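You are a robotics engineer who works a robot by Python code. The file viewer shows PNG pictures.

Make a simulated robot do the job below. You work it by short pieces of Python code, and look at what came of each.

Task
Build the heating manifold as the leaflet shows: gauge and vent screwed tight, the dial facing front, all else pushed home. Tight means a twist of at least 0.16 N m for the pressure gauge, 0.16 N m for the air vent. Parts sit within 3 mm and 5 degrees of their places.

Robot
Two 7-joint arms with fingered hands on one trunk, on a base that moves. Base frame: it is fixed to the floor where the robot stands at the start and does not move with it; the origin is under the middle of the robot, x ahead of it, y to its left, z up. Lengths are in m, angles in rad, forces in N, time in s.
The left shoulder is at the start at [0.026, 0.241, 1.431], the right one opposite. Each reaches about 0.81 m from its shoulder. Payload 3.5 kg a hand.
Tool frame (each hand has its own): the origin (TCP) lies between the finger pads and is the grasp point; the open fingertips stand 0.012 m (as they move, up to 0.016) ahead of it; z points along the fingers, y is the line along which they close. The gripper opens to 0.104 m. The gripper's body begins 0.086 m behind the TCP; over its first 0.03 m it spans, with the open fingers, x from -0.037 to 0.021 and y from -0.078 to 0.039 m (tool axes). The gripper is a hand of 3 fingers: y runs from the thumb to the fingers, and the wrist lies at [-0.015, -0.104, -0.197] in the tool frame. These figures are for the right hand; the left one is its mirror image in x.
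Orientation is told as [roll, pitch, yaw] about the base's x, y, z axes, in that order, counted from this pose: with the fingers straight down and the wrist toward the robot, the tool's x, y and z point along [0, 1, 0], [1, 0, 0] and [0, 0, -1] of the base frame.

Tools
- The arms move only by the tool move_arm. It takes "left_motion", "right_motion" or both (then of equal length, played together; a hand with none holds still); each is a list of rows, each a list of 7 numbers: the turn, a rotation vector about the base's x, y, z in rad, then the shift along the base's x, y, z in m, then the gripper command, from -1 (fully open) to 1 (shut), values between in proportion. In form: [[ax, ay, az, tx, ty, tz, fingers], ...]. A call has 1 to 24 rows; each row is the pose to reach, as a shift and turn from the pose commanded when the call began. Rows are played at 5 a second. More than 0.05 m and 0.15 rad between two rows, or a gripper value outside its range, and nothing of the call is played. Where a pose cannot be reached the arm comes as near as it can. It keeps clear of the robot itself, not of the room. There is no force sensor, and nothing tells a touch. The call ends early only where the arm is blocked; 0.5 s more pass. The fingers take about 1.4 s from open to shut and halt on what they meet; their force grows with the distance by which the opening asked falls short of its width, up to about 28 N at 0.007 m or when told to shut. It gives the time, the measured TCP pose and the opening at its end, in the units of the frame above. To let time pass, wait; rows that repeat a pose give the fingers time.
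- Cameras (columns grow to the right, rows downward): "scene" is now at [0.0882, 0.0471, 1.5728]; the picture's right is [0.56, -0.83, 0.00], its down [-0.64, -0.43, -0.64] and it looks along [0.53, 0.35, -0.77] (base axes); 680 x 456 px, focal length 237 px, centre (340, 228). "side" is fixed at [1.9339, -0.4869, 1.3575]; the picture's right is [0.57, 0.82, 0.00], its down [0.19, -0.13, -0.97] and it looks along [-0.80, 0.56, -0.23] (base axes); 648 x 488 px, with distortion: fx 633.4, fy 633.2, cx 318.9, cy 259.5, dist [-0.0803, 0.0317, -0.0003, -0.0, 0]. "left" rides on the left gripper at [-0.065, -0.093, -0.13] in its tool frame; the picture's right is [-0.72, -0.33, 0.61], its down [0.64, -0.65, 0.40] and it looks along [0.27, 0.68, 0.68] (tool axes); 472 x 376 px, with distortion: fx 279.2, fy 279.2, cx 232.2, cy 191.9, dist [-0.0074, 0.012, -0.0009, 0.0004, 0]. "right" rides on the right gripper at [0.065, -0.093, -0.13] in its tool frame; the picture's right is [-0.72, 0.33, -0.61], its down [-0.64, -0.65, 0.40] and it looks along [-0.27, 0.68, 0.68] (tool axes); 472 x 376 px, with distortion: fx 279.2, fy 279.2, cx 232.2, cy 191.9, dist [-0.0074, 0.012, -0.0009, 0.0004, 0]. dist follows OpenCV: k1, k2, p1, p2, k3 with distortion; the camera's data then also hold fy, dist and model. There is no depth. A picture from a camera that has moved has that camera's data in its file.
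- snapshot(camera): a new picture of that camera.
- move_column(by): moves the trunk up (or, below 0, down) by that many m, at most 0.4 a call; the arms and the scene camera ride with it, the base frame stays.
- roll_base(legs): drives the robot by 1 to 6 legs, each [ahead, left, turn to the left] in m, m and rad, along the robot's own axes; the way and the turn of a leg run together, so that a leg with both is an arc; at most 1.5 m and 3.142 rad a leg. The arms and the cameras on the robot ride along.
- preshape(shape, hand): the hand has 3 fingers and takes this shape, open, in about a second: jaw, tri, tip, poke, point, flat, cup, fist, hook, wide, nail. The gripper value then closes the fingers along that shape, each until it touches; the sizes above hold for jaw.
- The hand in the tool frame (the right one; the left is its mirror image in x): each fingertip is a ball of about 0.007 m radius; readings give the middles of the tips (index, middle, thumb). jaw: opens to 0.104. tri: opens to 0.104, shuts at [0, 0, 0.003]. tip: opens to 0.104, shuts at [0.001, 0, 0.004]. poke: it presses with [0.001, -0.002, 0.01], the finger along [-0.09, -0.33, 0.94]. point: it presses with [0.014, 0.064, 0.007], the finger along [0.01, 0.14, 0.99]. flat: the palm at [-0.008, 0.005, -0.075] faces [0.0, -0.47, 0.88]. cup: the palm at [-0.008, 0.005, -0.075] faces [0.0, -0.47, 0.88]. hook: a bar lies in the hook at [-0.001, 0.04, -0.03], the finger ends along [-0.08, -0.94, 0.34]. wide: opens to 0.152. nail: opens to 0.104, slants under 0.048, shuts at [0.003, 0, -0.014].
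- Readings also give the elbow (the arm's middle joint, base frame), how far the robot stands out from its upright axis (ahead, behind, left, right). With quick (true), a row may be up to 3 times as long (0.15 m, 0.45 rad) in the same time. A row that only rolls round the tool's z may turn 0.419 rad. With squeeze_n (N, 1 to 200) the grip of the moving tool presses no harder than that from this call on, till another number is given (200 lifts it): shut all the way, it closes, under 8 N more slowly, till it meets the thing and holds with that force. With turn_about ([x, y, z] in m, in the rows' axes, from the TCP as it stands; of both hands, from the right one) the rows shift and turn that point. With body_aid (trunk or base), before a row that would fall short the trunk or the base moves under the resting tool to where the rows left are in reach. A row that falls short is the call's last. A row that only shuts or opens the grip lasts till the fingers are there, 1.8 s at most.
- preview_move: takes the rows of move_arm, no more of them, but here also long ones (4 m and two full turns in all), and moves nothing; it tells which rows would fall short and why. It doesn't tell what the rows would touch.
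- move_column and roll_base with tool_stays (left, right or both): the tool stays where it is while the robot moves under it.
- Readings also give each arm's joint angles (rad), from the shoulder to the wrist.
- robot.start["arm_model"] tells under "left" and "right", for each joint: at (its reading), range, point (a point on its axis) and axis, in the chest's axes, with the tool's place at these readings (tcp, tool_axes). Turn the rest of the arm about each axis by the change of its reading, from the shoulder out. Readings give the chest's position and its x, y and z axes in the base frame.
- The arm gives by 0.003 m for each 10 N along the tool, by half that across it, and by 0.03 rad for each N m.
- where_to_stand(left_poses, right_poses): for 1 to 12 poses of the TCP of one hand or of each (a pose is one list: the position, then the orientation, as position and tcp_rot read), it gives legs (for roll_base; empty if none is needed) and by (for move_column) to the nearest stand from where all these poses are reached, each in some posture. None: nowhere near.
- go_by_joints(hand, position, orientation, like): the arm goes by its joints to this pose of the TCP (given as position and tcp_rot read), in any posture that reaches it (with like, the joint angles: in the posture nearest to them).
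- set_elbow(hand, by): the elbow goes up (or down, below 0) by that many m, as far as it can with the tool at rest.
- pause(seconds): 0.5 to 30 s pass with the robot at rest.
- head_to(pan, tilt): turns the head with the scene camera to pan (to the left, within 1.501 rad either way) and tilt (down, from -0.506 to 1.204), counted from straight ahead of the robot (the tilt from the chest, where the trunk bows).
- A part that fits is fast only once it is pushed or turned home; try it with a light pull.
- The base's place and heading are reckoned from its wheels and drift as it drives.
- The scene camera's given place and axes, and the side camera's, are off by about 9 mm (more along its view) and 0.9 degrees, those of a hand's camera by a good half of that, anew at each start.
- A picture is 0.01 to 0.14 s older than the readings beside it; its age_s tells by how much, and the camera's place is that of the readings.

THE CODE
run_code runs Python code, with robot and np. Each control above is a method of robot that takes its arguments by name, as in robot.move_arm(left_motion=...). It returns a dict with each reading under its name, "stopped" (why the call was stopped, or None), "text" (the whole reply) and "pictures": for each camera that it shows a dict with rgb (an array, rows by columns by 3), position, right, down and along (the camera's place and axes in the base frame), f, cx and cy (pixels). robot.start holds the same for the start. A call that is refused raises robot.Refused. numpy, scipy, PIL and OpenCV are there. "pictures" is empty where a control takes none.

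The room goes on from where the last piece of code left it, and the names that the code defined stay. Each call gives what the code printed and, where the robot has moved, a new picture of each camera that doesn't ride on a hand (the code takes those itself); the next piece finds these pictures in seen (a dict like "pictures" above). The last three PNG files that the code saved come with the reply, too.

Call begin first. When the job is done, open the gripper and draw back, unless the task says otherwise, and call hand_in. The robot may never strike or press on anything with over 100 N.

Request:
begin()

```text
The code runs in /workdir/runs/start0.
t: 0.0
left_position: [0.2669, 0.359, 1.0903]
left_tcp_rot: [0.0, 0.0, 0.0]
left_grip_width: 0.1034
left_shape: jaw
left_fingertips: [[-0.0061, 0.0583, 0.0028], [0.0118, 0.059, 0.0036], [0.0001, -0.0586, 0.0021]]
left_joint angles: [-0.661, 0.599, 0.452, 2.498, 0.616, -1.237, 0.25]
left_elbow: [-0.1034, 0.42, 1.2269]
right_position: [0.469, 0.0575, 1.2232]
right_tcp_rot: [-0.001, -0.002, 0.0]
right_grip_width: 0.1034
right_shape: jaw
right_fingertips: [[0.0058, 0.0577, 0.0032], [-0.0113, 0.0585, 0.004], [0.0, -0.0585, 0.0026]]
right_joint angles: [1.244, 0.021, -1.222, 1.623, 0.564, -1.787, 1.292]
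right_elbow: [0.3151, -0.2214, 1.3357]
trunk travel left (down, up): [-0.525, 0.229]
robot x, y, heading: [0.0011, -0.0006, -0.006]
stands out: [0.545, 0.24, 0.492, 0.302]
chest position: [0.0056, -0.0002, 1.4308]
chest axes: [[0.9999, 0.0, -0.0166], [0.0, 1.0, 0.0], [0.0166, 0.0, 0.9999]]
head pan, tilt: [0.588, 0.88]
at 0 s; pictures: scene, side
```

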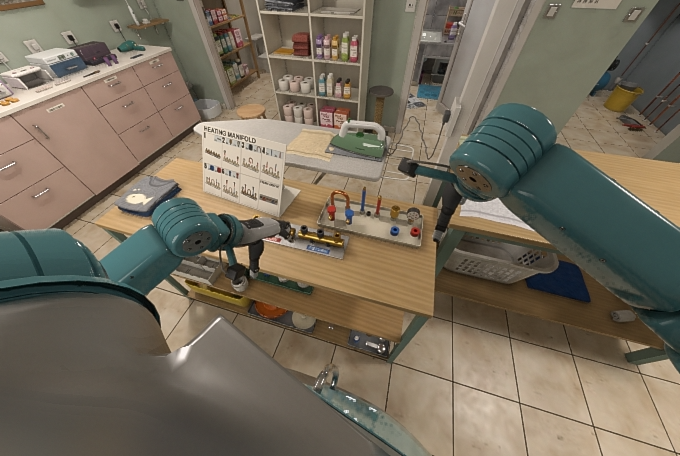

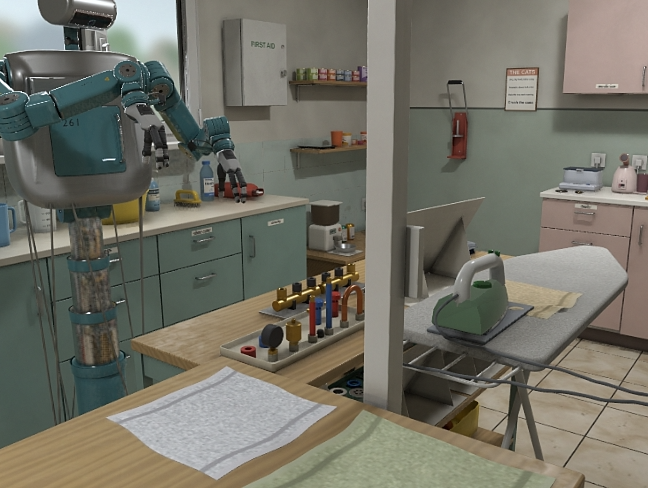

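```python
from PIL import Image
import cv2, json, time
print(robot.start.keys())
print(robot.start['text'] if 'text' in robot.start else None)
print(robot.start['arm_model'])
def save(p,name,box=None,s=1):
    a=p['rgb'] if isinstance(p,dict) else p
    im=Image.fromarray(np.asarray(a).astype(np.uint8))
    if box: im=im.crop(box)
    if s!=1: im=im.resize((int(im.width*s),int(im.height*s)),Image.LANCZOS)
    im.save(name)
sc=robot.start['pictures']['scene']
print({k:v for k,v in sc.items() if k!='rgb'})
save(sc,'a.png',(180,110,460,290),4)
r=robot.snapshot(camera='left'); save(r['pictures']['left'],'b.png',None,2)
r=robot.snapshot(camera='right'); save(r['pictures']['right'],'c.png',None,2)
print({k:v for k,v in r['pictures']['right'].items() if k!='rgb'})
print(r.keys())
```

```text
dict_keys(['stopped', 'text', 't', 'left_position', 'left_tcp_rot', 'left_grip_width', 'left_shape', 'left_fingertips', 'left_joint angles', 'left_elbow', 'right_position', 'right_tcp_rot', 'right_grip_width', 'right_shape', 'right_fingertips', 'right_joint angles', 'right_elbow', 'trunk travel left (down, up)', 'robot x, y, heading', 'stands out', 'chest position', 'chest axes', 'head pan, tilt', 'pictures', 'arm_model'])
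t: 0.0
left_position: [0.2669, 0.359, 1.0903]
left_tcp_rot: [0.0, 0.0, 0.0]
left_grip_width: 0.1034
left_shape: jaw
left_fingertips: [[-0.0061, 0.0583, 0.0028], [0.0118, 0.059, 0.0036], [0.0001, -0.0586, 0.0021]]
left_joint angles: [-0.661, 0.599, 0.452, 2.498, 0.616, -1.237, 0.25]
left_elbow: [-0.1034, 0.42, 1.2269]
right_position: [0.469, 0.0575, 1.2232]
right_tcp_rot: [-0.001, -0.002, 0.0]
right_grip_width: 0.1034
right_shape: jaw
right_fingertips: [[0.0058, 0.0577, 0.0032], [-0.0113, 0.0585, 0.004], [0.0, -0.0585, 0.0026]]
right_joint angles: [1.244, 0.021, -1.222, 1.623, 0.564, -1.787, 1.292]
right_elbow: [0.3151, -0.2214, 1.3357]
trunk travel left (down, up): [-0.525, 0.229]
robot x, y, heading: [0.0011, -0.0006, -0.006]
stands out: [0.545, 0.24, 0.492, 0.302]
chest position: [0.0056, -0.0002, 1.4308]
chest axes: [[0.9999, 0.0, -0.0166], [0.0, 1.0, 0.0], [0.0166, 0.0, 0.9999]]
head pan, tilt: [0.588, 0.88]
{'left': {'at': [-0.66218, 0.5983, 0.45152, 2.49809, 0.6168, -1.23831, 0.25028], 'range': [[-1.15192, 2.96706], [-0.40143, 2.56563], [-2.56563, 2.56563], [0.03491, 2.51327], [-2.86234, 2.86234], [-2.00713, 2.00713], [-3.00197, 3.00197]], 'point': [[0.02, 0.1735, 0.0], [0.02, 0.2405, 0.0], [-0.026, 0.2915, -0.059], [-0.1085, 0.4207, -0.2069], [-0.0152, 0.4179, -0.1991], [0.1595, 0.3735, -0.1412], [0.1933, 0.3735, -0.1846]], 'axis': [[0.0, -1.0, 0.0], [0.7887, 0.0, -0.6148], [0.508, -0.5632, 0.6517], [0.0327, -0.7435, -0.6679], [-0.9228, 0.2342, -0.3058], [-0.1954, -0.9688, -0.1524], [-0.615, 0.0, 0.7885]], 'slides': [False, False, False, False, False, False, False], 'tcp': [0.2672, 0.3584, -0.3367], 'tool_axes': [[0.0, 1.0, 0.0], [0.9999, 0.0, 0.0166], [0.0166, 0.0, -0.9999]]}, 'right': {'at': [1.24355, 0.02129, -1.22173, 1.62246, 0.56357, -1.78652, 1.29224], 'range':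 [[-1.15192, 2.96706], [-0.40143, 2.56563], [-2.56563, 2.56563], [0.03491, 2.51327], [-2.86234, 2.86234], [-2.00713, 2.00713], [-3.00197, 3.00197]], 'point': [[0.02, -0.1735, 0.0], [0.02, -0.2405, 0.0], [0.1057, -0.2424, -0.0291], [0.3092, -0.22, -0.0878], [0.3437, -0.1355, -0.0668], [0.3588, 0.0423, -0.0036], [0.3927, 0.0423, -0.047]], 'axis': [[0.0, -1.0, 0.0], [-0.3214, 0.0, -0.9469], [0.9467, -0.0213, -0.3213], [0.2951, -0.342, 0.8922], [0.0799, 0.9393, 0.3337], [0.7581, -0.2746, 0.5915], [0.6151, -0.0001, -0.7884]], 'slides': [False, False, False, False, False, False, False], 'tcp': [0.4666, 0.0574, -0.1991], 'tool_axes': [[-0.0002, 1.0, -0.0003], [0.9999, 0.0002, 0.0168], [0.0168, -0.0003, -0.9999]]}}
{'position': array([0.0882, 0.0471, 1.5728]), 'right': array([ 0.5552, -0.8317,  0.    ]), 'down': array([-0.6408, -0.4277, -0.6375]), 'along': array([ 0.5303,  0.3539, -0.7704]), 'f': 237.0, 'cx': 340.0, 'cy': 228.0, 'age_s': 0.039}
{'position': array([0.3768, 0.1213, 1.3545]), 'right': array([ 0.3264, -0.719 ,  0.6136]), 'down': array([-0.6524, -0.6411, -0.4042]), 'along': array([ 0.684 , -0.2684, -0.6783]), 'f': 279.2, 'cx': 232.2, 'cy': 191.9, 'fy': 279.2, 'dist': array([-0.0074,  0.012 , -0.0009,  0.0004,  0.    ]), 'model': 'radial', 'age_s': 0.049}
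dict_keys(['stopped', 'text', 'taken', 'pictures'])
at 0 s; pictures: a.png, b.png, c.png
```

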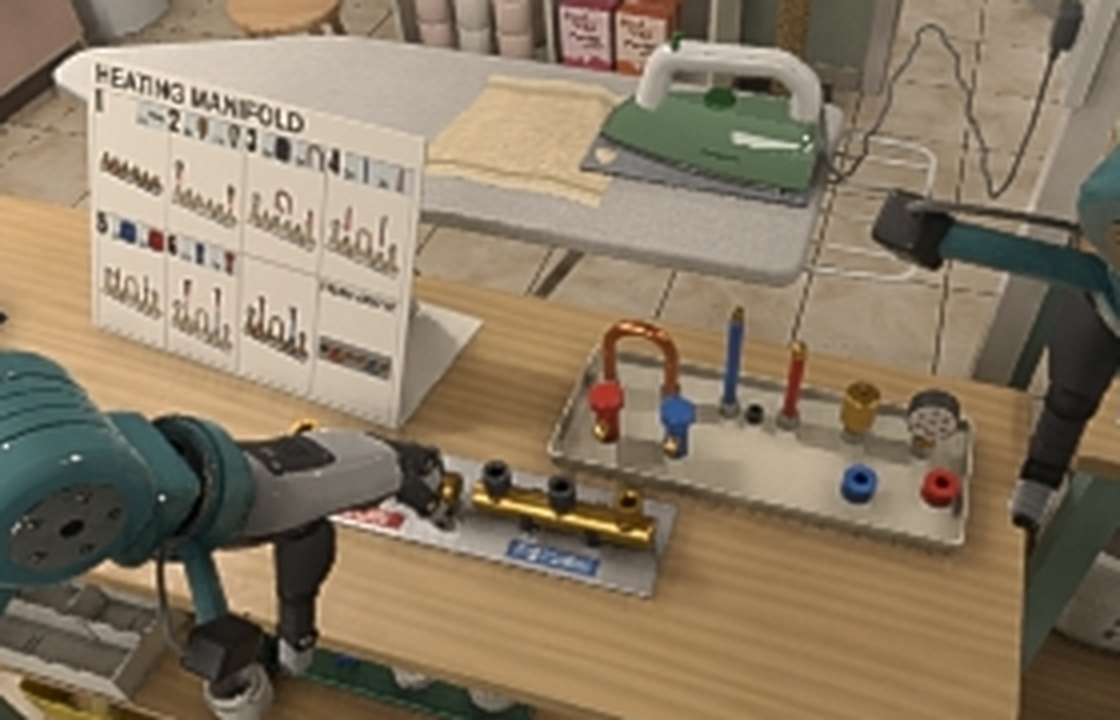

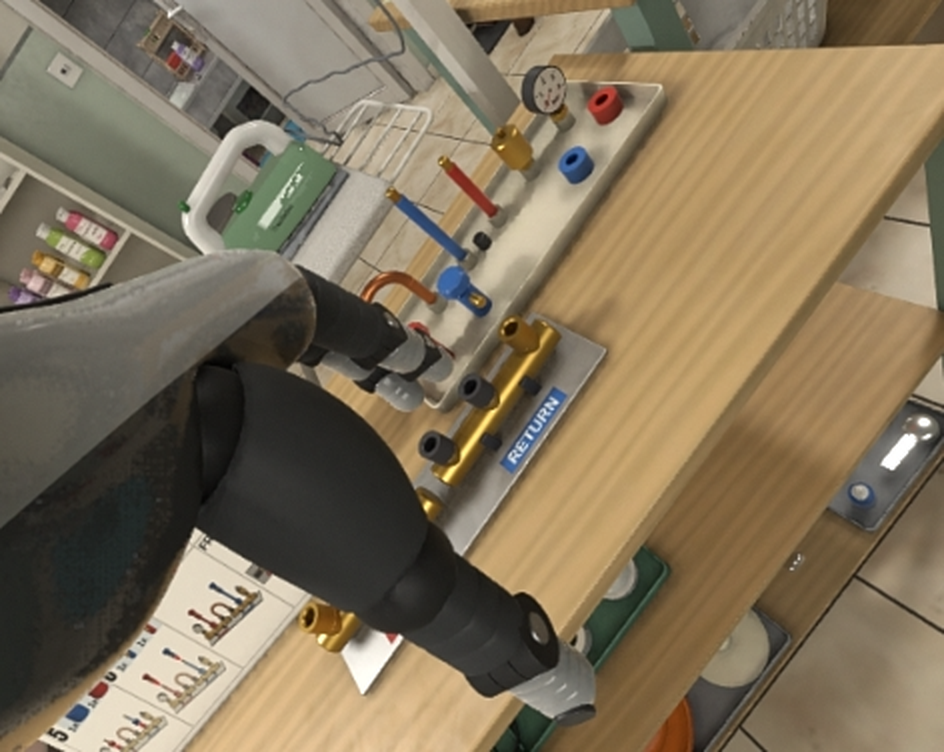

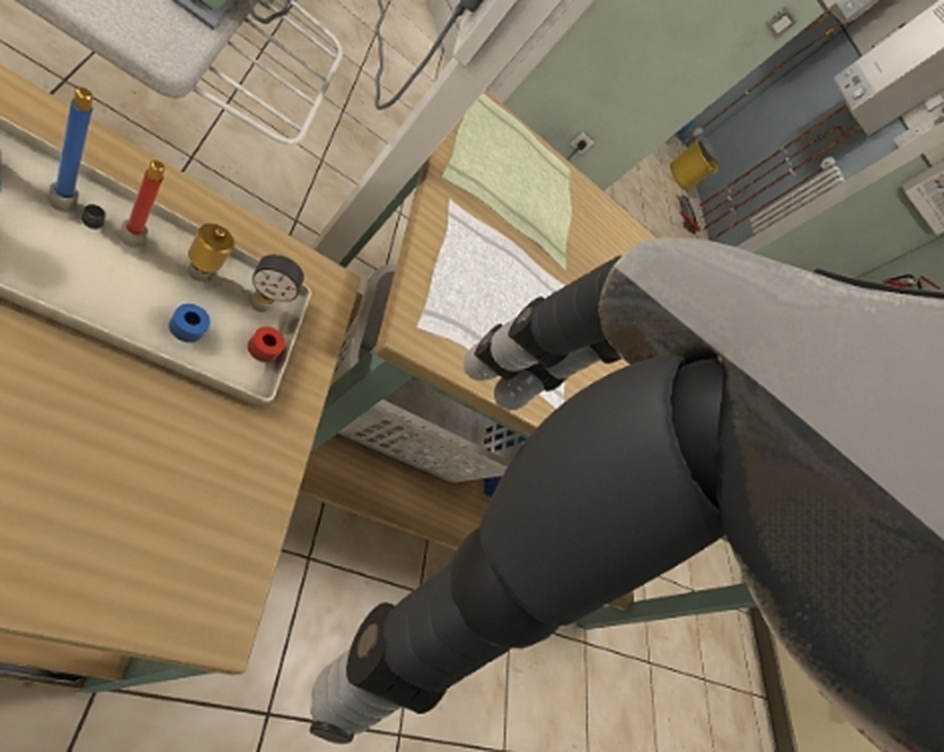

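```python
from scipy.spatial.transform import Rotation as Rot
np.set_printoptions(precision=4,suppress=True,linewidth=150)
R0=np.array([[0,1,0],[1,0,0],[0,0,-1.]]).T
def rpy2R(r): return Rot.from_euler('xyz',r).as_matrix()@R0
def R2rpy(R): return Rot.from_matrix(R@R0.T).as_euler('xyz')
def Kd(p):
    K=np.array([[p['f'],0,p['cx']],[0,p.get('fy',p['f']),p['cy']],[0,0,1.]])
    d=np.array(p.get('dist',np.zeros(5)),float)
    return K,d
def camR(p):
    M=np.array([p['right'],p['down'],p['along']],float).T
    u,s,vt=np.linalg.svd(M); return u@vt
def ray(p,uv):
    K,d=Kd(p)
    n=cv2.undistortPoints(np.array([[uv]],float),K,d)[0,0]
    v=camR(p)@np.array([n[0],n[1],1]); return np.array(p['position'],float),v/np.linalg.norm(v)
def proj(p,X):
    K,d=Kd(p); X=np.atleast_2d(np.array(X,float))
    Xc=(X-np.array(p['position']))@camR(p)
    uv,_=cv2.projectPoints(Xc,np.zeros(3),np.zeros(3),K,d)
    return uv[:,0].squeeze()
def tri(obs):
    A=np.zeros((3,3));b=np.zeros(3)
    for p,uv in obs:
        o,v=ray(p,uv);M=np.eye(3)-np.outer(v,v);A+=M;b+=M@o
    X=np.linalg.solve(A,b)
    return X,[np.round(proj(p,X)-np.array(uv),1) for p,uv in obs]
def onz(p,uv,z):
    o,v=ray(p,uv);return o+v*(z-o[2])/v[2]
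def snap(c): return robot.snapshot(camera=c)['pictures'][c]
L0=snap('left');Rr0=snap('right');S0=snap('scene');D0=snap('side')
def s(u,v): return (180+u/4-.375,110+v/4-.375)
def h(u,v): return (u/2-.25,v/2-.25)
for n,a,b,c in [('redcap',s(940,481),h(606,99),h(267,338)),('bluecap',s(859,478),h(574,160),h(190,318)),('bluetop',s(738,312),h(391,192),h(83,95)),('redtop',s(799,346),h(444,161),h(156,167)),('vent',s(862,388),h(506,131),h(216,228)),('traycorner',s(962,543),h(664,87),h(268,402))]:
    print(n,*tri([(S0,a),(L0,b),(Rr0,c)]))
print('port6',*tri([(S0,s(628,497)),(L0,h(511,327))]))
print('port5',*tri([(S0,s(561,484)),(L0,h(471,386))]))
print('port4',*tri([(S0,s(495,469)),(L0,h(431,444))]))
print('plate',*tri([(S0,s(652,597)),(L0,h(606,351))]))
for z in (0.8,0.85):
  print(z,[onz(S0,uv,z) for uv in [s(398,428),s(92,326),(434,313),(97,222),(437,200)]])
save(D0,'a.png',(200,180,520,400),4)
```

```text
redcap [0.7604 0.1395 0.8267] [array([-1.8, -0.6]), array([0.7, 0.1]), array([3. , 1.1])]
bluecap [0.7194 0.2091 0.8263] [array([-1.5, -0.6]), array([ 1.3, -0.2]), array([2.5, 0.6])]
bluetop [0.7473 0.3757 0.9444] [array([-1. , -0.1]), array([ 0.9, -0.5]), array([1.8, 0.2])]
redtop [0.7675 0.3138 0.9141] [array([-1.1,  0. ]), array([ 0.9, -0.5]), array([ 1.9, -0.1])]
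vent [0.785  0.2457 0.8784] [array([-1.2, -0.2]), array([-1.3, -0.1]), array([2.7, 2.7])]
traycorner [0.7052 0.0951 0.8204] [array([-2.5, -1. ]), array([ 3.2, -0.1]), array([ 3.8, -0.2])]
port6 [0.5386 0.3631 0.8742] [array([-0. , -0.1]), array([0.3, 0. ])]
port5 [0.5146 0.4231 0.8762] [array([0., 0.]), array([-0.1,  0. ])]
port4 [0.4923 0.4836 0.8783] [array([0.3, 0.4]), array([-1. ,  0.1])]
plate [0.5042 0.3134 0.7973] [array([-0.2, -1.3]), array([2.7, 0.6])]
0.8 [array([0.5253, 0.6614, 0.8   ]), array([0.443 , 1.0863, 0.8   ]), array([ 0.4909, -0.053 ,  0.8   ]), array([0.0649, 1.2945, 0.8   ]), array([1.0145, 0.1183, 0.8   ])]
0.85 [array([0.497 , 0.6217, 0.85  ]), array([0.42 , 1.019, 0.85 ]), array([ 0.4649, -0.0465,  0.85  ]), array([0.0664, 1.2138, 0.85  ]), array([0.9546, 0.1137, 0.85  ])]
at 0 s; pictures: a.png
```

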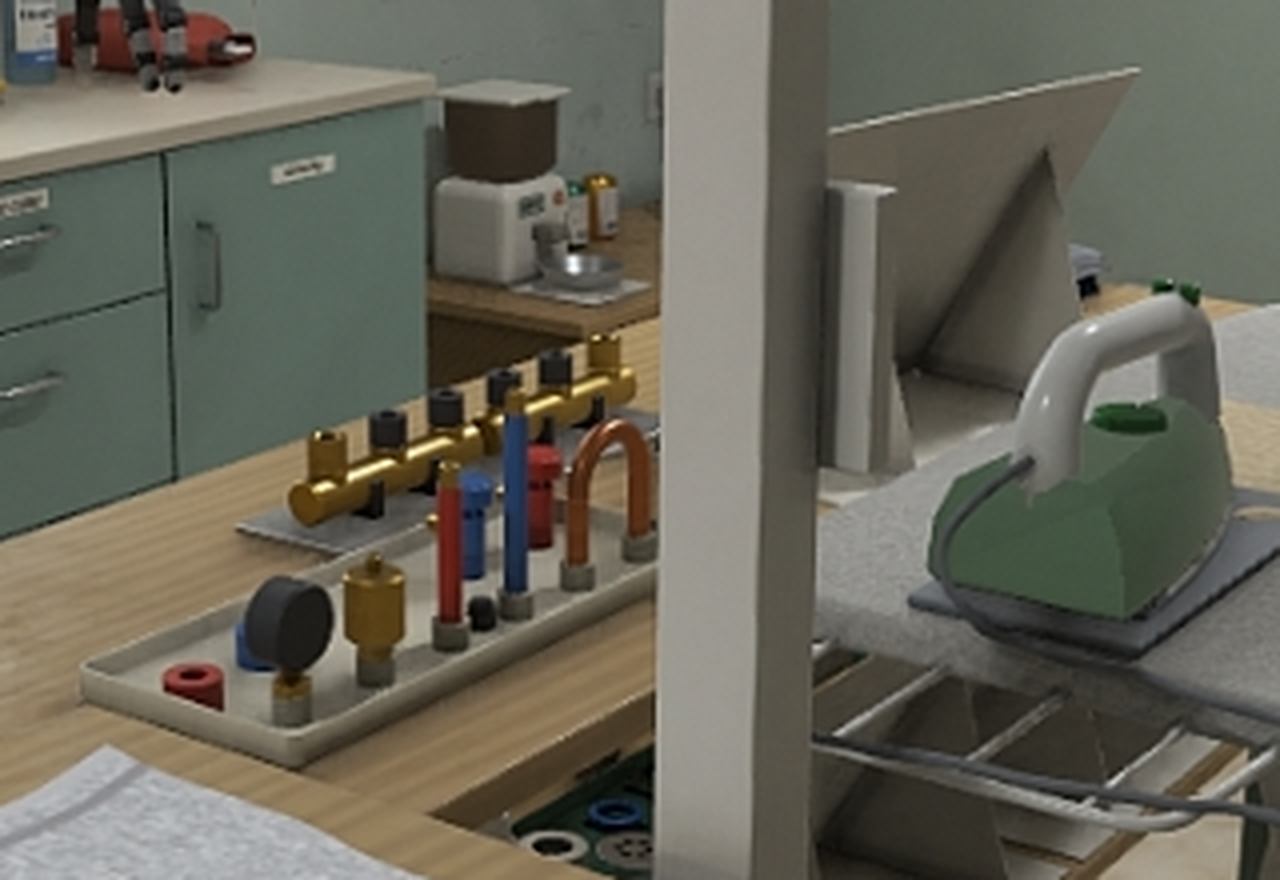

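```python
r=robot.head_to(pan=1.45,tilt=1.0); save(r['pictures']['scene'] if 'scene' in r['pictures'] else snap('scene'),'a.png',None,1.5)
r=robot.head_to(pan=0.0,tilt=1.2); save(snap('scene'),'b.png',None,1.5)
r=robot.head_to(pan=1.0,tilt=0.65); S1=snap('scene'); save(S1,'c.png',(250,130,450,300),5)
print(r['text'])
```

```text
t: 5.2
left_position: [0.2669, 0.359, 1.0903]
left_tcp_rot: [0.0, 0.0, 0.0]
left_grip_width: 0.1034
left_shape: jaw
left_fingertips: [[-0.0061, 0.0583, 0.0028], [0.0118, 0.059, 0.0036], [0.0001, -0.0586, 0.0021]]
left_joint angles: [-0.661, 0.599, 0.452, 2.498, 0.616, -1.237, 0.25]
left_elbow: [-0.1034, 0.42, 1.2269]
right_position: [0.469, 0.0575, 1.2232]
right_tcp_rot: [-0.001, -0.002, 0.0]
right_grip_width: 0.1034
right_shape: jaw
right_fingertips: [[0.0058, 0.0577, 0.0032], [-0.0113, 0.0585, 0.004], [0.0, -0.0585, 0.0026]]
right_joint angles: [1.244, 0.021, -1.222, 1.623, 0.564, -1.787, 1.292]
right_elbow: [0.3151, -0.2214, 1.3357]
trunk travel left (down, up): [-0.525, 0.229]
robot x, y, heading: [0.0011, -0.0006, -0.006]
stands out: [0.545, 0.24, 0.492, 0.302]
chest position: [0.0056, -0.0002, 1.4308]
chest axes: [[0.9999, 0.0, -0.0166], [0.0, 1.0, 0.0], [0.0166, 0.0, 0.9999]]
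head pan, tilt: [1.0, 0.648]
at 5 s; pictures: scene, side, a.png, b.png, c.png
```

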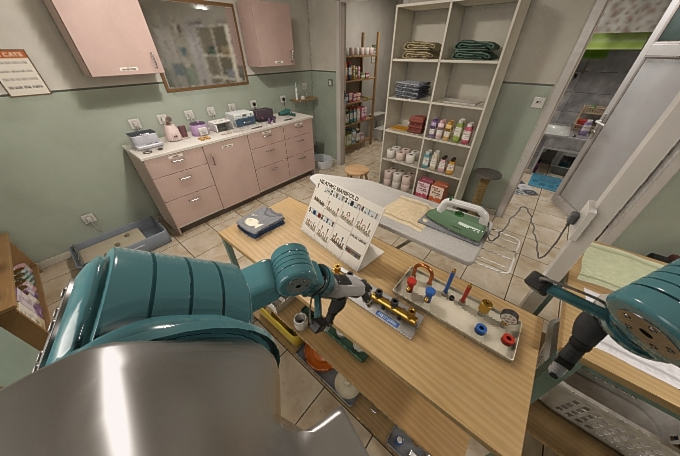

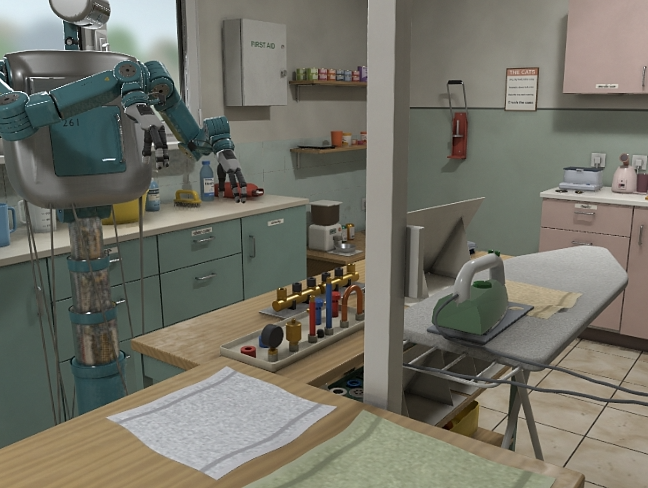

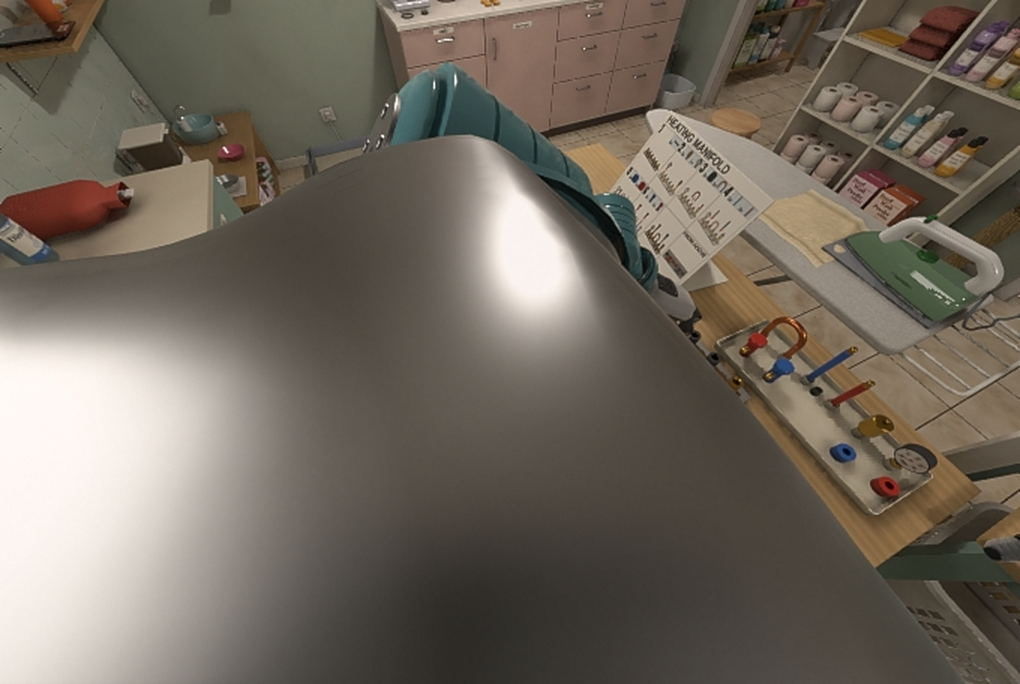

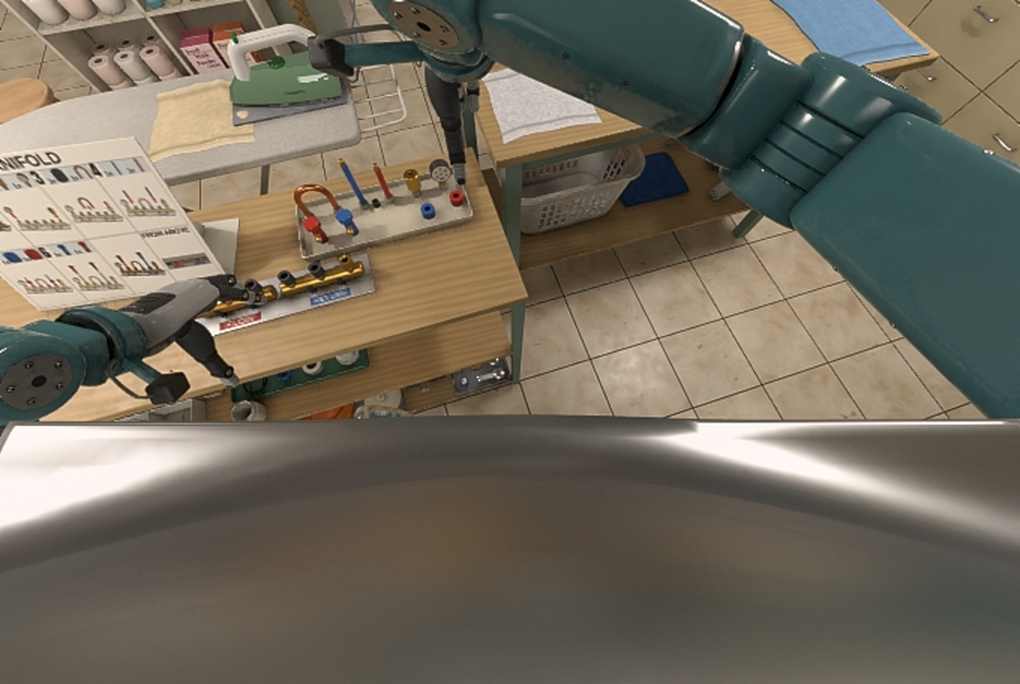

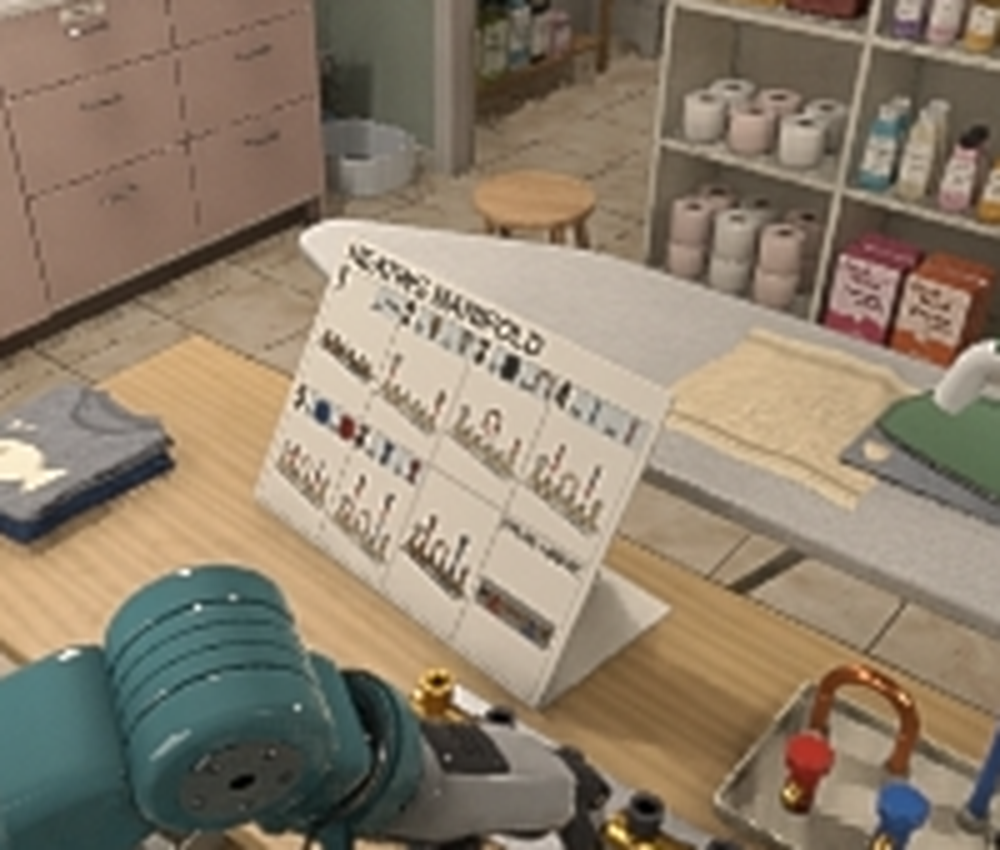

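```python
def s1(u,v): return (250+u/5-.4,130+v/5-.4)
last=None
def pose(h,r=None):
    r=r or last
    return np.array(r[h+'_position']),rpy2R(r[h+'_tcp_rot'])
r=robot.roll_base(legs=[[0,0,0.34],[0.06,0.28,0]]); last=r
print(r['text'])
r=robot.head_to(pan=0.0,tilt=0.85); last=r
```

```text
t: 8.6
left_position: [0.0963, 0.7037, 1.0903]
left_tcp_rot: [-0.001, 0.0, 0.343]
left_grip_width: 0.1034
left_shape: jaw
left_fingertips: [[-0.0061, 0.0583, 0.0028], [0.0118, 0.059, 0.0036], [0.0001, -0.0586, 0.0021]]
left_joint angles: [-0.661, 0.599, 0.452, 2.498, 0.616, -1.237, 0.25]
left_elbow: [-0.2789, 0.6365, 1.2259]
right_position: [0.3864, 0.4874, 1.2247]
right_tcp_rot: [-0.002, -0.001, 0.343]
right_grip_width: 0.1034
right_shape: jaw
right_fingertips: [[0.0058, 0.0577, 0.0032], [-0.0113, 0.0585, 0.004], [0.0, -0.0585, 0.0026]]
right_joint angles: [1.244, 0.021, -1.222, 1.623, 0.564, -1.785, 1.292]
right_elbow: [0.3318, 0.172, 1.3377]
trunk travel left (down, up): [-0.525, 0.229]
robot x, y, heading: [-0.0365, 0.2712, 0.341]
stands out: [0.546, 0.24, 0.493, 0.301]
chest position: [-0.0304, 0.2782, 1.4322]
chest axes: [[0.942, 0.3351, -0.0169], [-0.3352, 0.9421, -0.0008], [0.0156, 0.0064, 0.9999]]
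head pan, tilt: [1.0, 0.648]
at 10 s; pictures: scene, side
```

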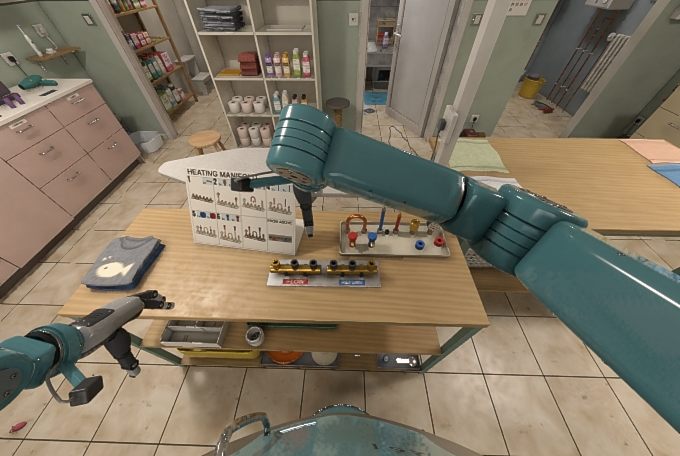

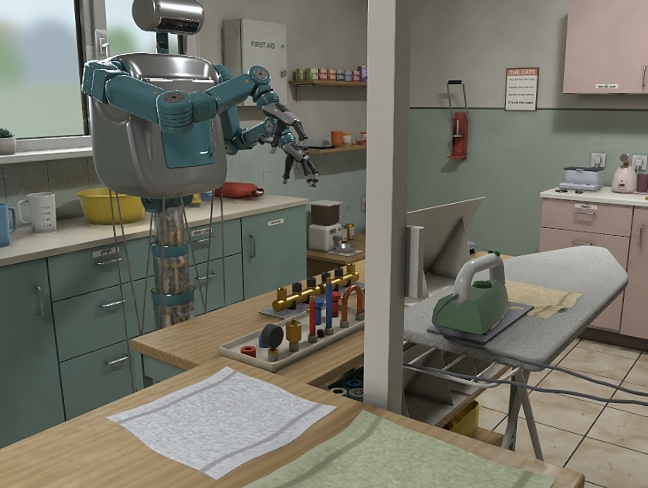

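```python
H=0.34
def Rz(a): return Rot.from_euler('z',a).as_matrix()
def Rx(a): return Rot.from_euler('x',a).as_matrix()
def Ry(a): return Rot.from_euler('y',a).as_matrix()
RW=Rz(H)
def W(p): return RW@np.array(p,float)     # work -> base
def Wi(p): return RW.T@np.array(p,float)
S2=snap('scene')
for n,a,b,c in [('TL',s(92,60),s1(345,238),(186,167)),('BL',s(92,326),s1(256,495),(194,243)),('BR',s(398,428),s1(535,705),(295,255))]:
    X,e=tri([(S0,a),(S1,b),(S2,c)]);print(n,Wi(X),e)
print(Wi(onz(S2,(490,324),0.8)),Wi(onz(S2,(58,314),0.8)),Wi(onz(S2,(145,207),0.8)))
print(Wi([-0.0365,0.2712,0]))
for uv in [(275,263),(294,263),(313,263),(333,263),(352,263),(371,263)]: print(Wi(onz(S2,uv,0.875)))
CAMP={'left':np.array([-0.065,-0.093,-0.13]),'right':np.array([0.065,-0.093,-0.13])}
l=robot.snapshot(camera='left')['pictures']['left'];rr=snap('right')
CAMR={}
for hd,p in (('left',l),('right',rr)):
    P,R=pose(hd); print(R.T@(p['position']-P)); CAMR[hd]=R.T@camR(p); print(CAMR[hd])
save(S2,'a.png',(170,150,470,310),4)
```

```text
TL [0.9554 0.8717 1.042 ] [array([0.5, 0.9]), array([-0.6, -0.1]), array([ 0.4, -1.1])]
BL [0.7849 0.8818 0.789 ] [array([0.6, 0.8]), array([-2.1,  0.3]), array([ 1.8, -2.5])]
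BR [0.719  0.4508 0.7906] [array([0.2, 0.8]), array([-1.3,  0.4]), array([ 0.7, -1.9])]
[ 0.4346 -0.2101  0.8   ] [0.4666 1.204  0.8   ] [0.9779 1.1948 0.8   ]
[0.056  0.2678 0.    ]
[0.6169 0.4987 0.875 ]
[0.617  0.4325 0.875 ]
[0.617  0.3662 0.875 ]
[0.617  0.2965 0.875 ]
[0.617  0.2303 0.875 ]
[0.617 0.164 0.875]
[-0.0663 -0.0936 -0.1296]
[[-0.7186  0.6417  0.2681]
 [-0.3276 -0.6524  0.6834]
 [ 0.6134  0.4032  0.679 ]]
[ 0.0648 -0.0904 -0.1299]
[[-0.7189 -0.6409 -0.2692]
 [ 0.3268 -0.6534  0.6829]
 [-0.6136  0.4029  0.6791]]
at 10 s; pictures: a.png
```

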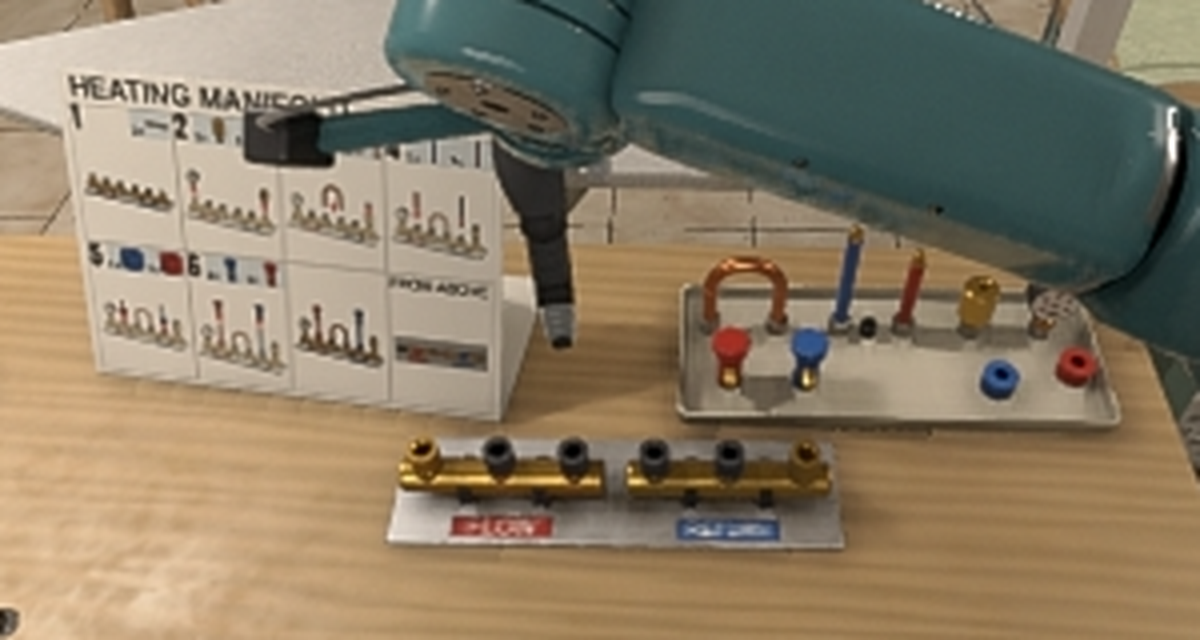

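```python
grip={'left':-1.,'right':-1.}
def read():
    global last
    last=robot.pause(seconds=0.5); return last
def wpose(h):
    P,R=pose(h); return Wi(P),RW.T@R
def TR(yaw=0,pitch=0,roll=0):  # tool rotation in work frame; pitch>0 = fingers tilt forward (away from wrist)
    return Rz(yaw)@Ry(-pitch)@Rx(roll)@R0
def mkrows(P0,R0_,P1,R1,g0,g1,ds=0.04,da=0.13,nmin=1):
    rv=Rot.from_matrix(R1@R0_.T).as_rotvec(); d=P1-P0
    n=max(nmin,int(np.ceil(np.linalg.norm(d)/ds)),int(np.ceil(np.linalg.norm(rv)/da)))
    return [list(rv*k/n)+list(d*k/n)+[g1] for k in range(1,n+1)]
def play(h,rows,**kw):
    global last
    rows=[[float(x) for x in r] for r in rows]
    while rows:
        ch=rows[:24];rest=rows[24:]
        last=robot.move_arm(**{h+'_motion':ch},**kw)
        grip[h]=ch[-1][6]
        if last['stopped'] or 'short' in last['text']:
            print('STOP',last['stopped'],[l for l in last['text'].split('\n') if ':' not in l or 'short' in l]); return False
        Rl=Rot.from_rotvec(ch[-1][:3]);tl=np.array(ch[-1][3:6])
        rows=[list((Rot.from_rotvec(r[:3])*Rl.inv()).as_rotvec())+list(np.array(r[3:6])-tl)+[r[6]] for r in rest]
    return True
def rowsto(h,Pw,Rw=None,g=None,ds=0.04,da=0.13):
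    P0,R0_=pose(h)
    R1=R0_ if Rw is None else RW@Rw
    return mkrows(P0,R0_,W(Pw),R1,grip[h],grip[h] if g is None else g,ds,da)
def goto(h,Pw,Rw=None,g=None,ds=0.04,da=0.13,**kw):
    ok=play(h,rowsto(h,Pw,Rw,g,ds,da),**kw); return ok
def prev(h,Pw,Rw=None):
    rows=rowsto(h,Pw,Rw,None,0.1,0.3)
    r=robot.preview_move(**{h+'_motion':[[float(x) for x in q] for q in rows]}); return r['text']
def st(h):
    P,R=wpose(h); print(h,P,'rpy',R2rpy(R),'w',last[h+'_grip_width'],'q',last[h+'_joint angles'],'elb',Wi(last[h+'_elbow']),'chest',Wi(last['chest position']))
read(); st('left'); st('right')
print(prev('right',[0.45,0.0,1.15],TR(0)))
print(prev('left',[0.62,0.78,1.03],TR(0,0.3)))
```

```text
left [0.3254 0.6308 1.0906] rpy [-0.001  0.     0.003] w 0.1034 q [-0.661, 0.599, 0.452, 2.498, 0.616, -1.237, 0.25] elb [-0.049   0.695   1.2252] chest [0.0649 0.2716 1.4305]
right [0.5262 0.331  1.225 ] rpy [ 0.    -0.001  0.003] w 0.1034 q [1.244, 0.021, -1.222, 1.623, 0.564, -1.787, 1.292] elb [0.3738 0.0549 1.3364] chest [0.0649 0.2716 1.4305]
every row is in reach
right fingertips at the last pose, as now bent (base frame): [[0.478, 0.174, 1.146], [0.485, 0.159, 1.145], [0.37, 0.13, 1.147]]
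every row is in reach
left fingertips at the last pose, as now bent (base frame): [[0.379, 0.955, 1.044], [0.374, 0.971, 1.043], [0.271, 0.923, 1.01]]
at 11 s; pictures: scene, side
```

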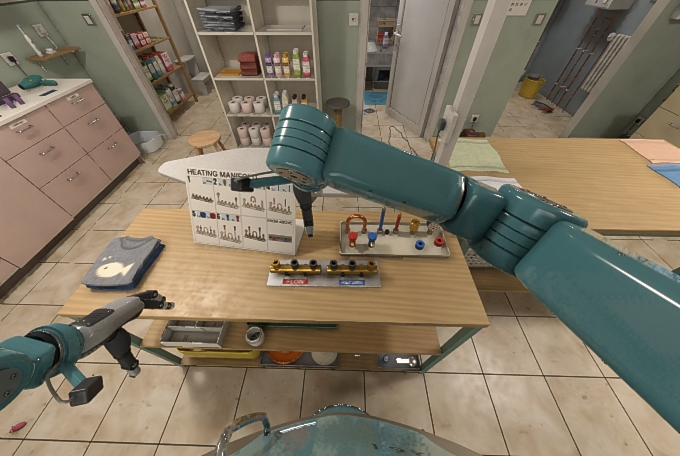

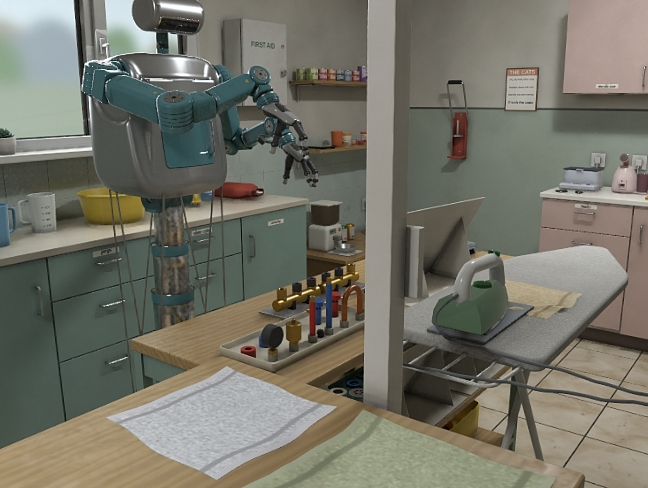

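```python
goto('right',[0.45,0.0,1.15],TR(0)); st('right')
goto('left',[0.63,0.76,1.0],TR(0,0.15)); st('left')
p=snap('left'); save(p,'a.png',None,3)
```

```text
right [ 0.4538 -0.0017  1.1483] rpy [ 0.    -0.001  0.003] w 0.1034 q [0.967, 1.246, -1.227, 2.328, 0.672, -1.227, 1.176] elb [ 0.1896 -0.2456  1.3691] chest [0.0651 0.2719 1.4309]
left [0.6275 0.7606 0.9978] rpy [ 0.002 -0.149 -0.001] w 0.104 q [0.565, 0.604, -0.131, 0.862, 0.908, -0.712, -0.461] elb [0.2381 0.6794 1.233 ] chest [0.0644 0.2716 1.4309]
at 15 s; pictures: scene, side, a.png
```

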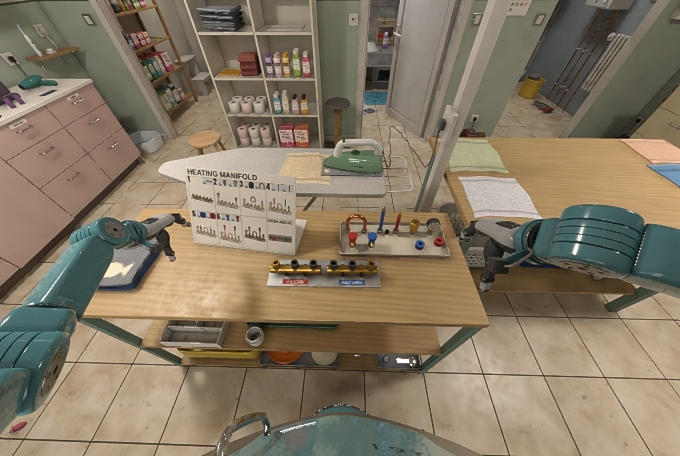

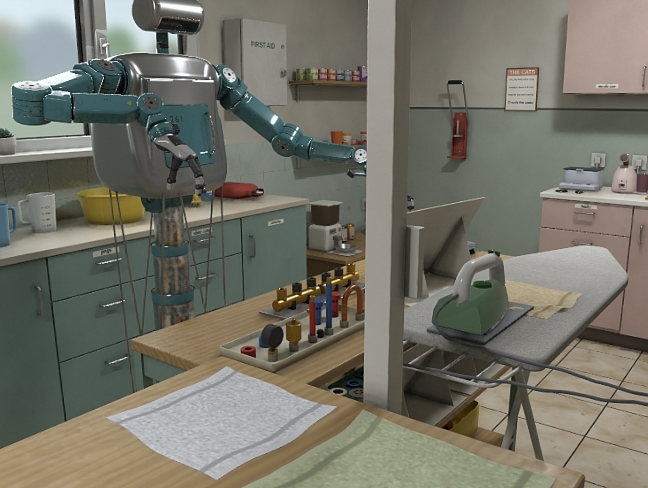

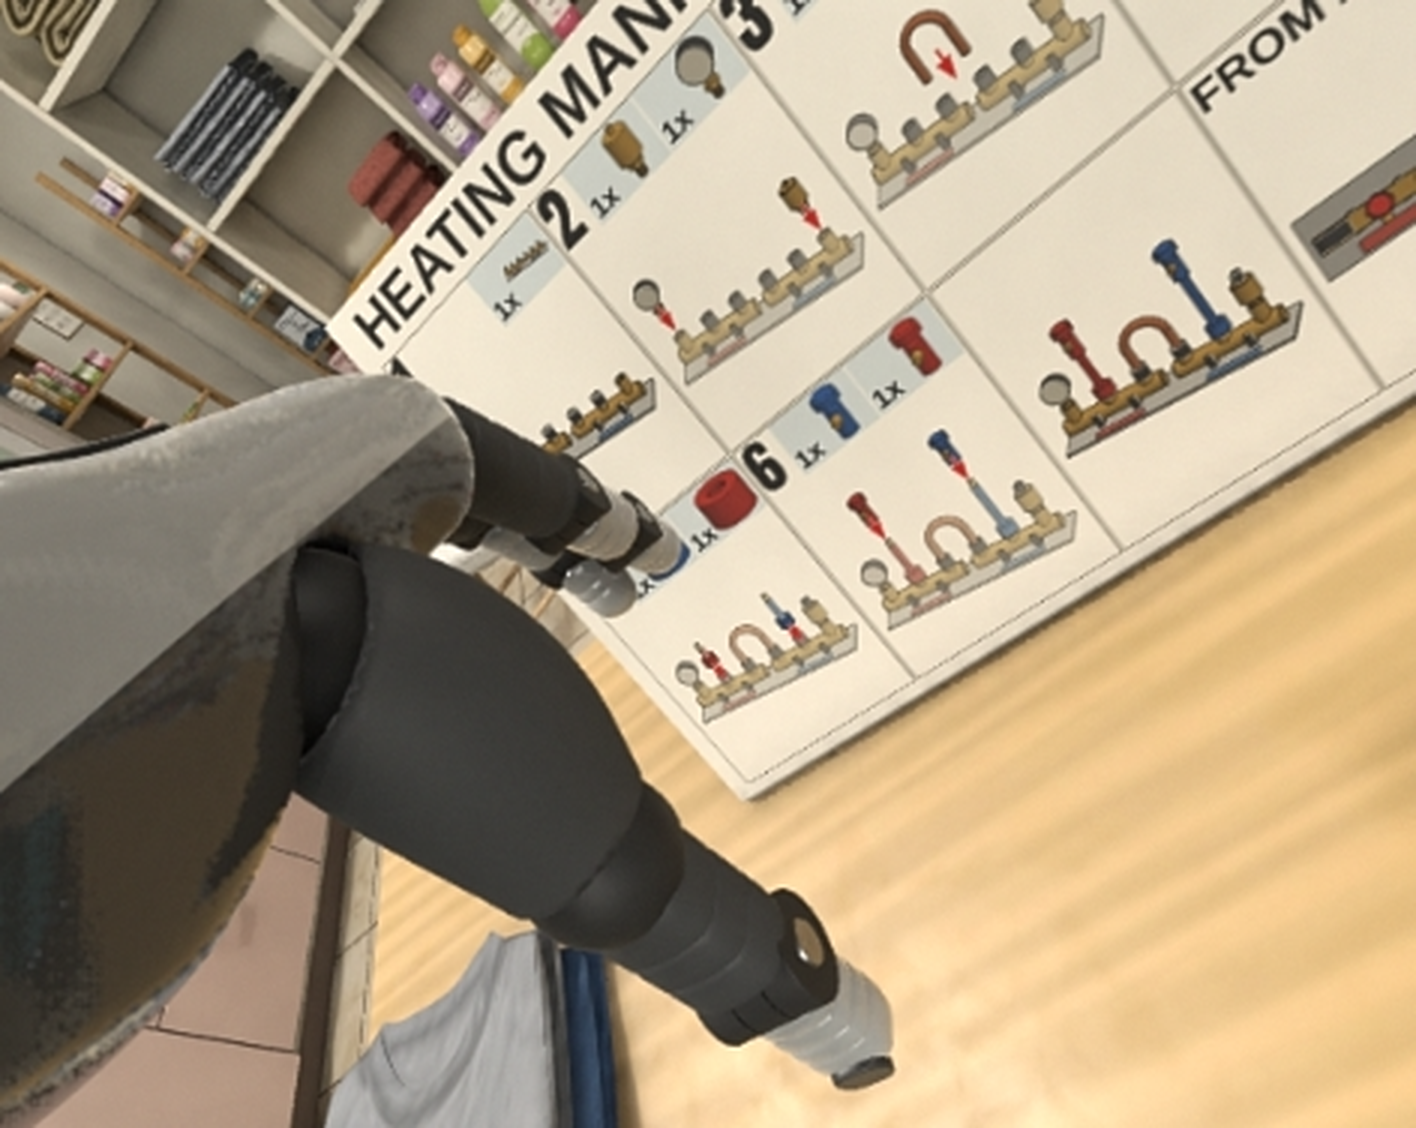

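```python
goto('left',[0.65,0.70,1.0],TR(-0.4,0.2)); st('left')
p=snap('left'); PL1=p
def rotview(p,name,ang,s=3):
    im=Image.fromarray(p['rgb']).resize((472*s,376*s),Image.LANCZOS).rotate(ang,Image.BICUBIC,expand=True); im.save(name)
save(p,'a.png',(190,0,472,260),5)
```

```text
left [0.6538 0.6989 1.0006] rpy [-0.002 -0.202 -0.404] w 0.104 q [0.785, 0.508, -0.131, 0.52, 1.258, -0.848, -1.18] elb [0.2883 0.6587 1.257 ] chest [0.0645 0.2719 1.431 ]
at 17 s; pictures: scene, side, a.png
```

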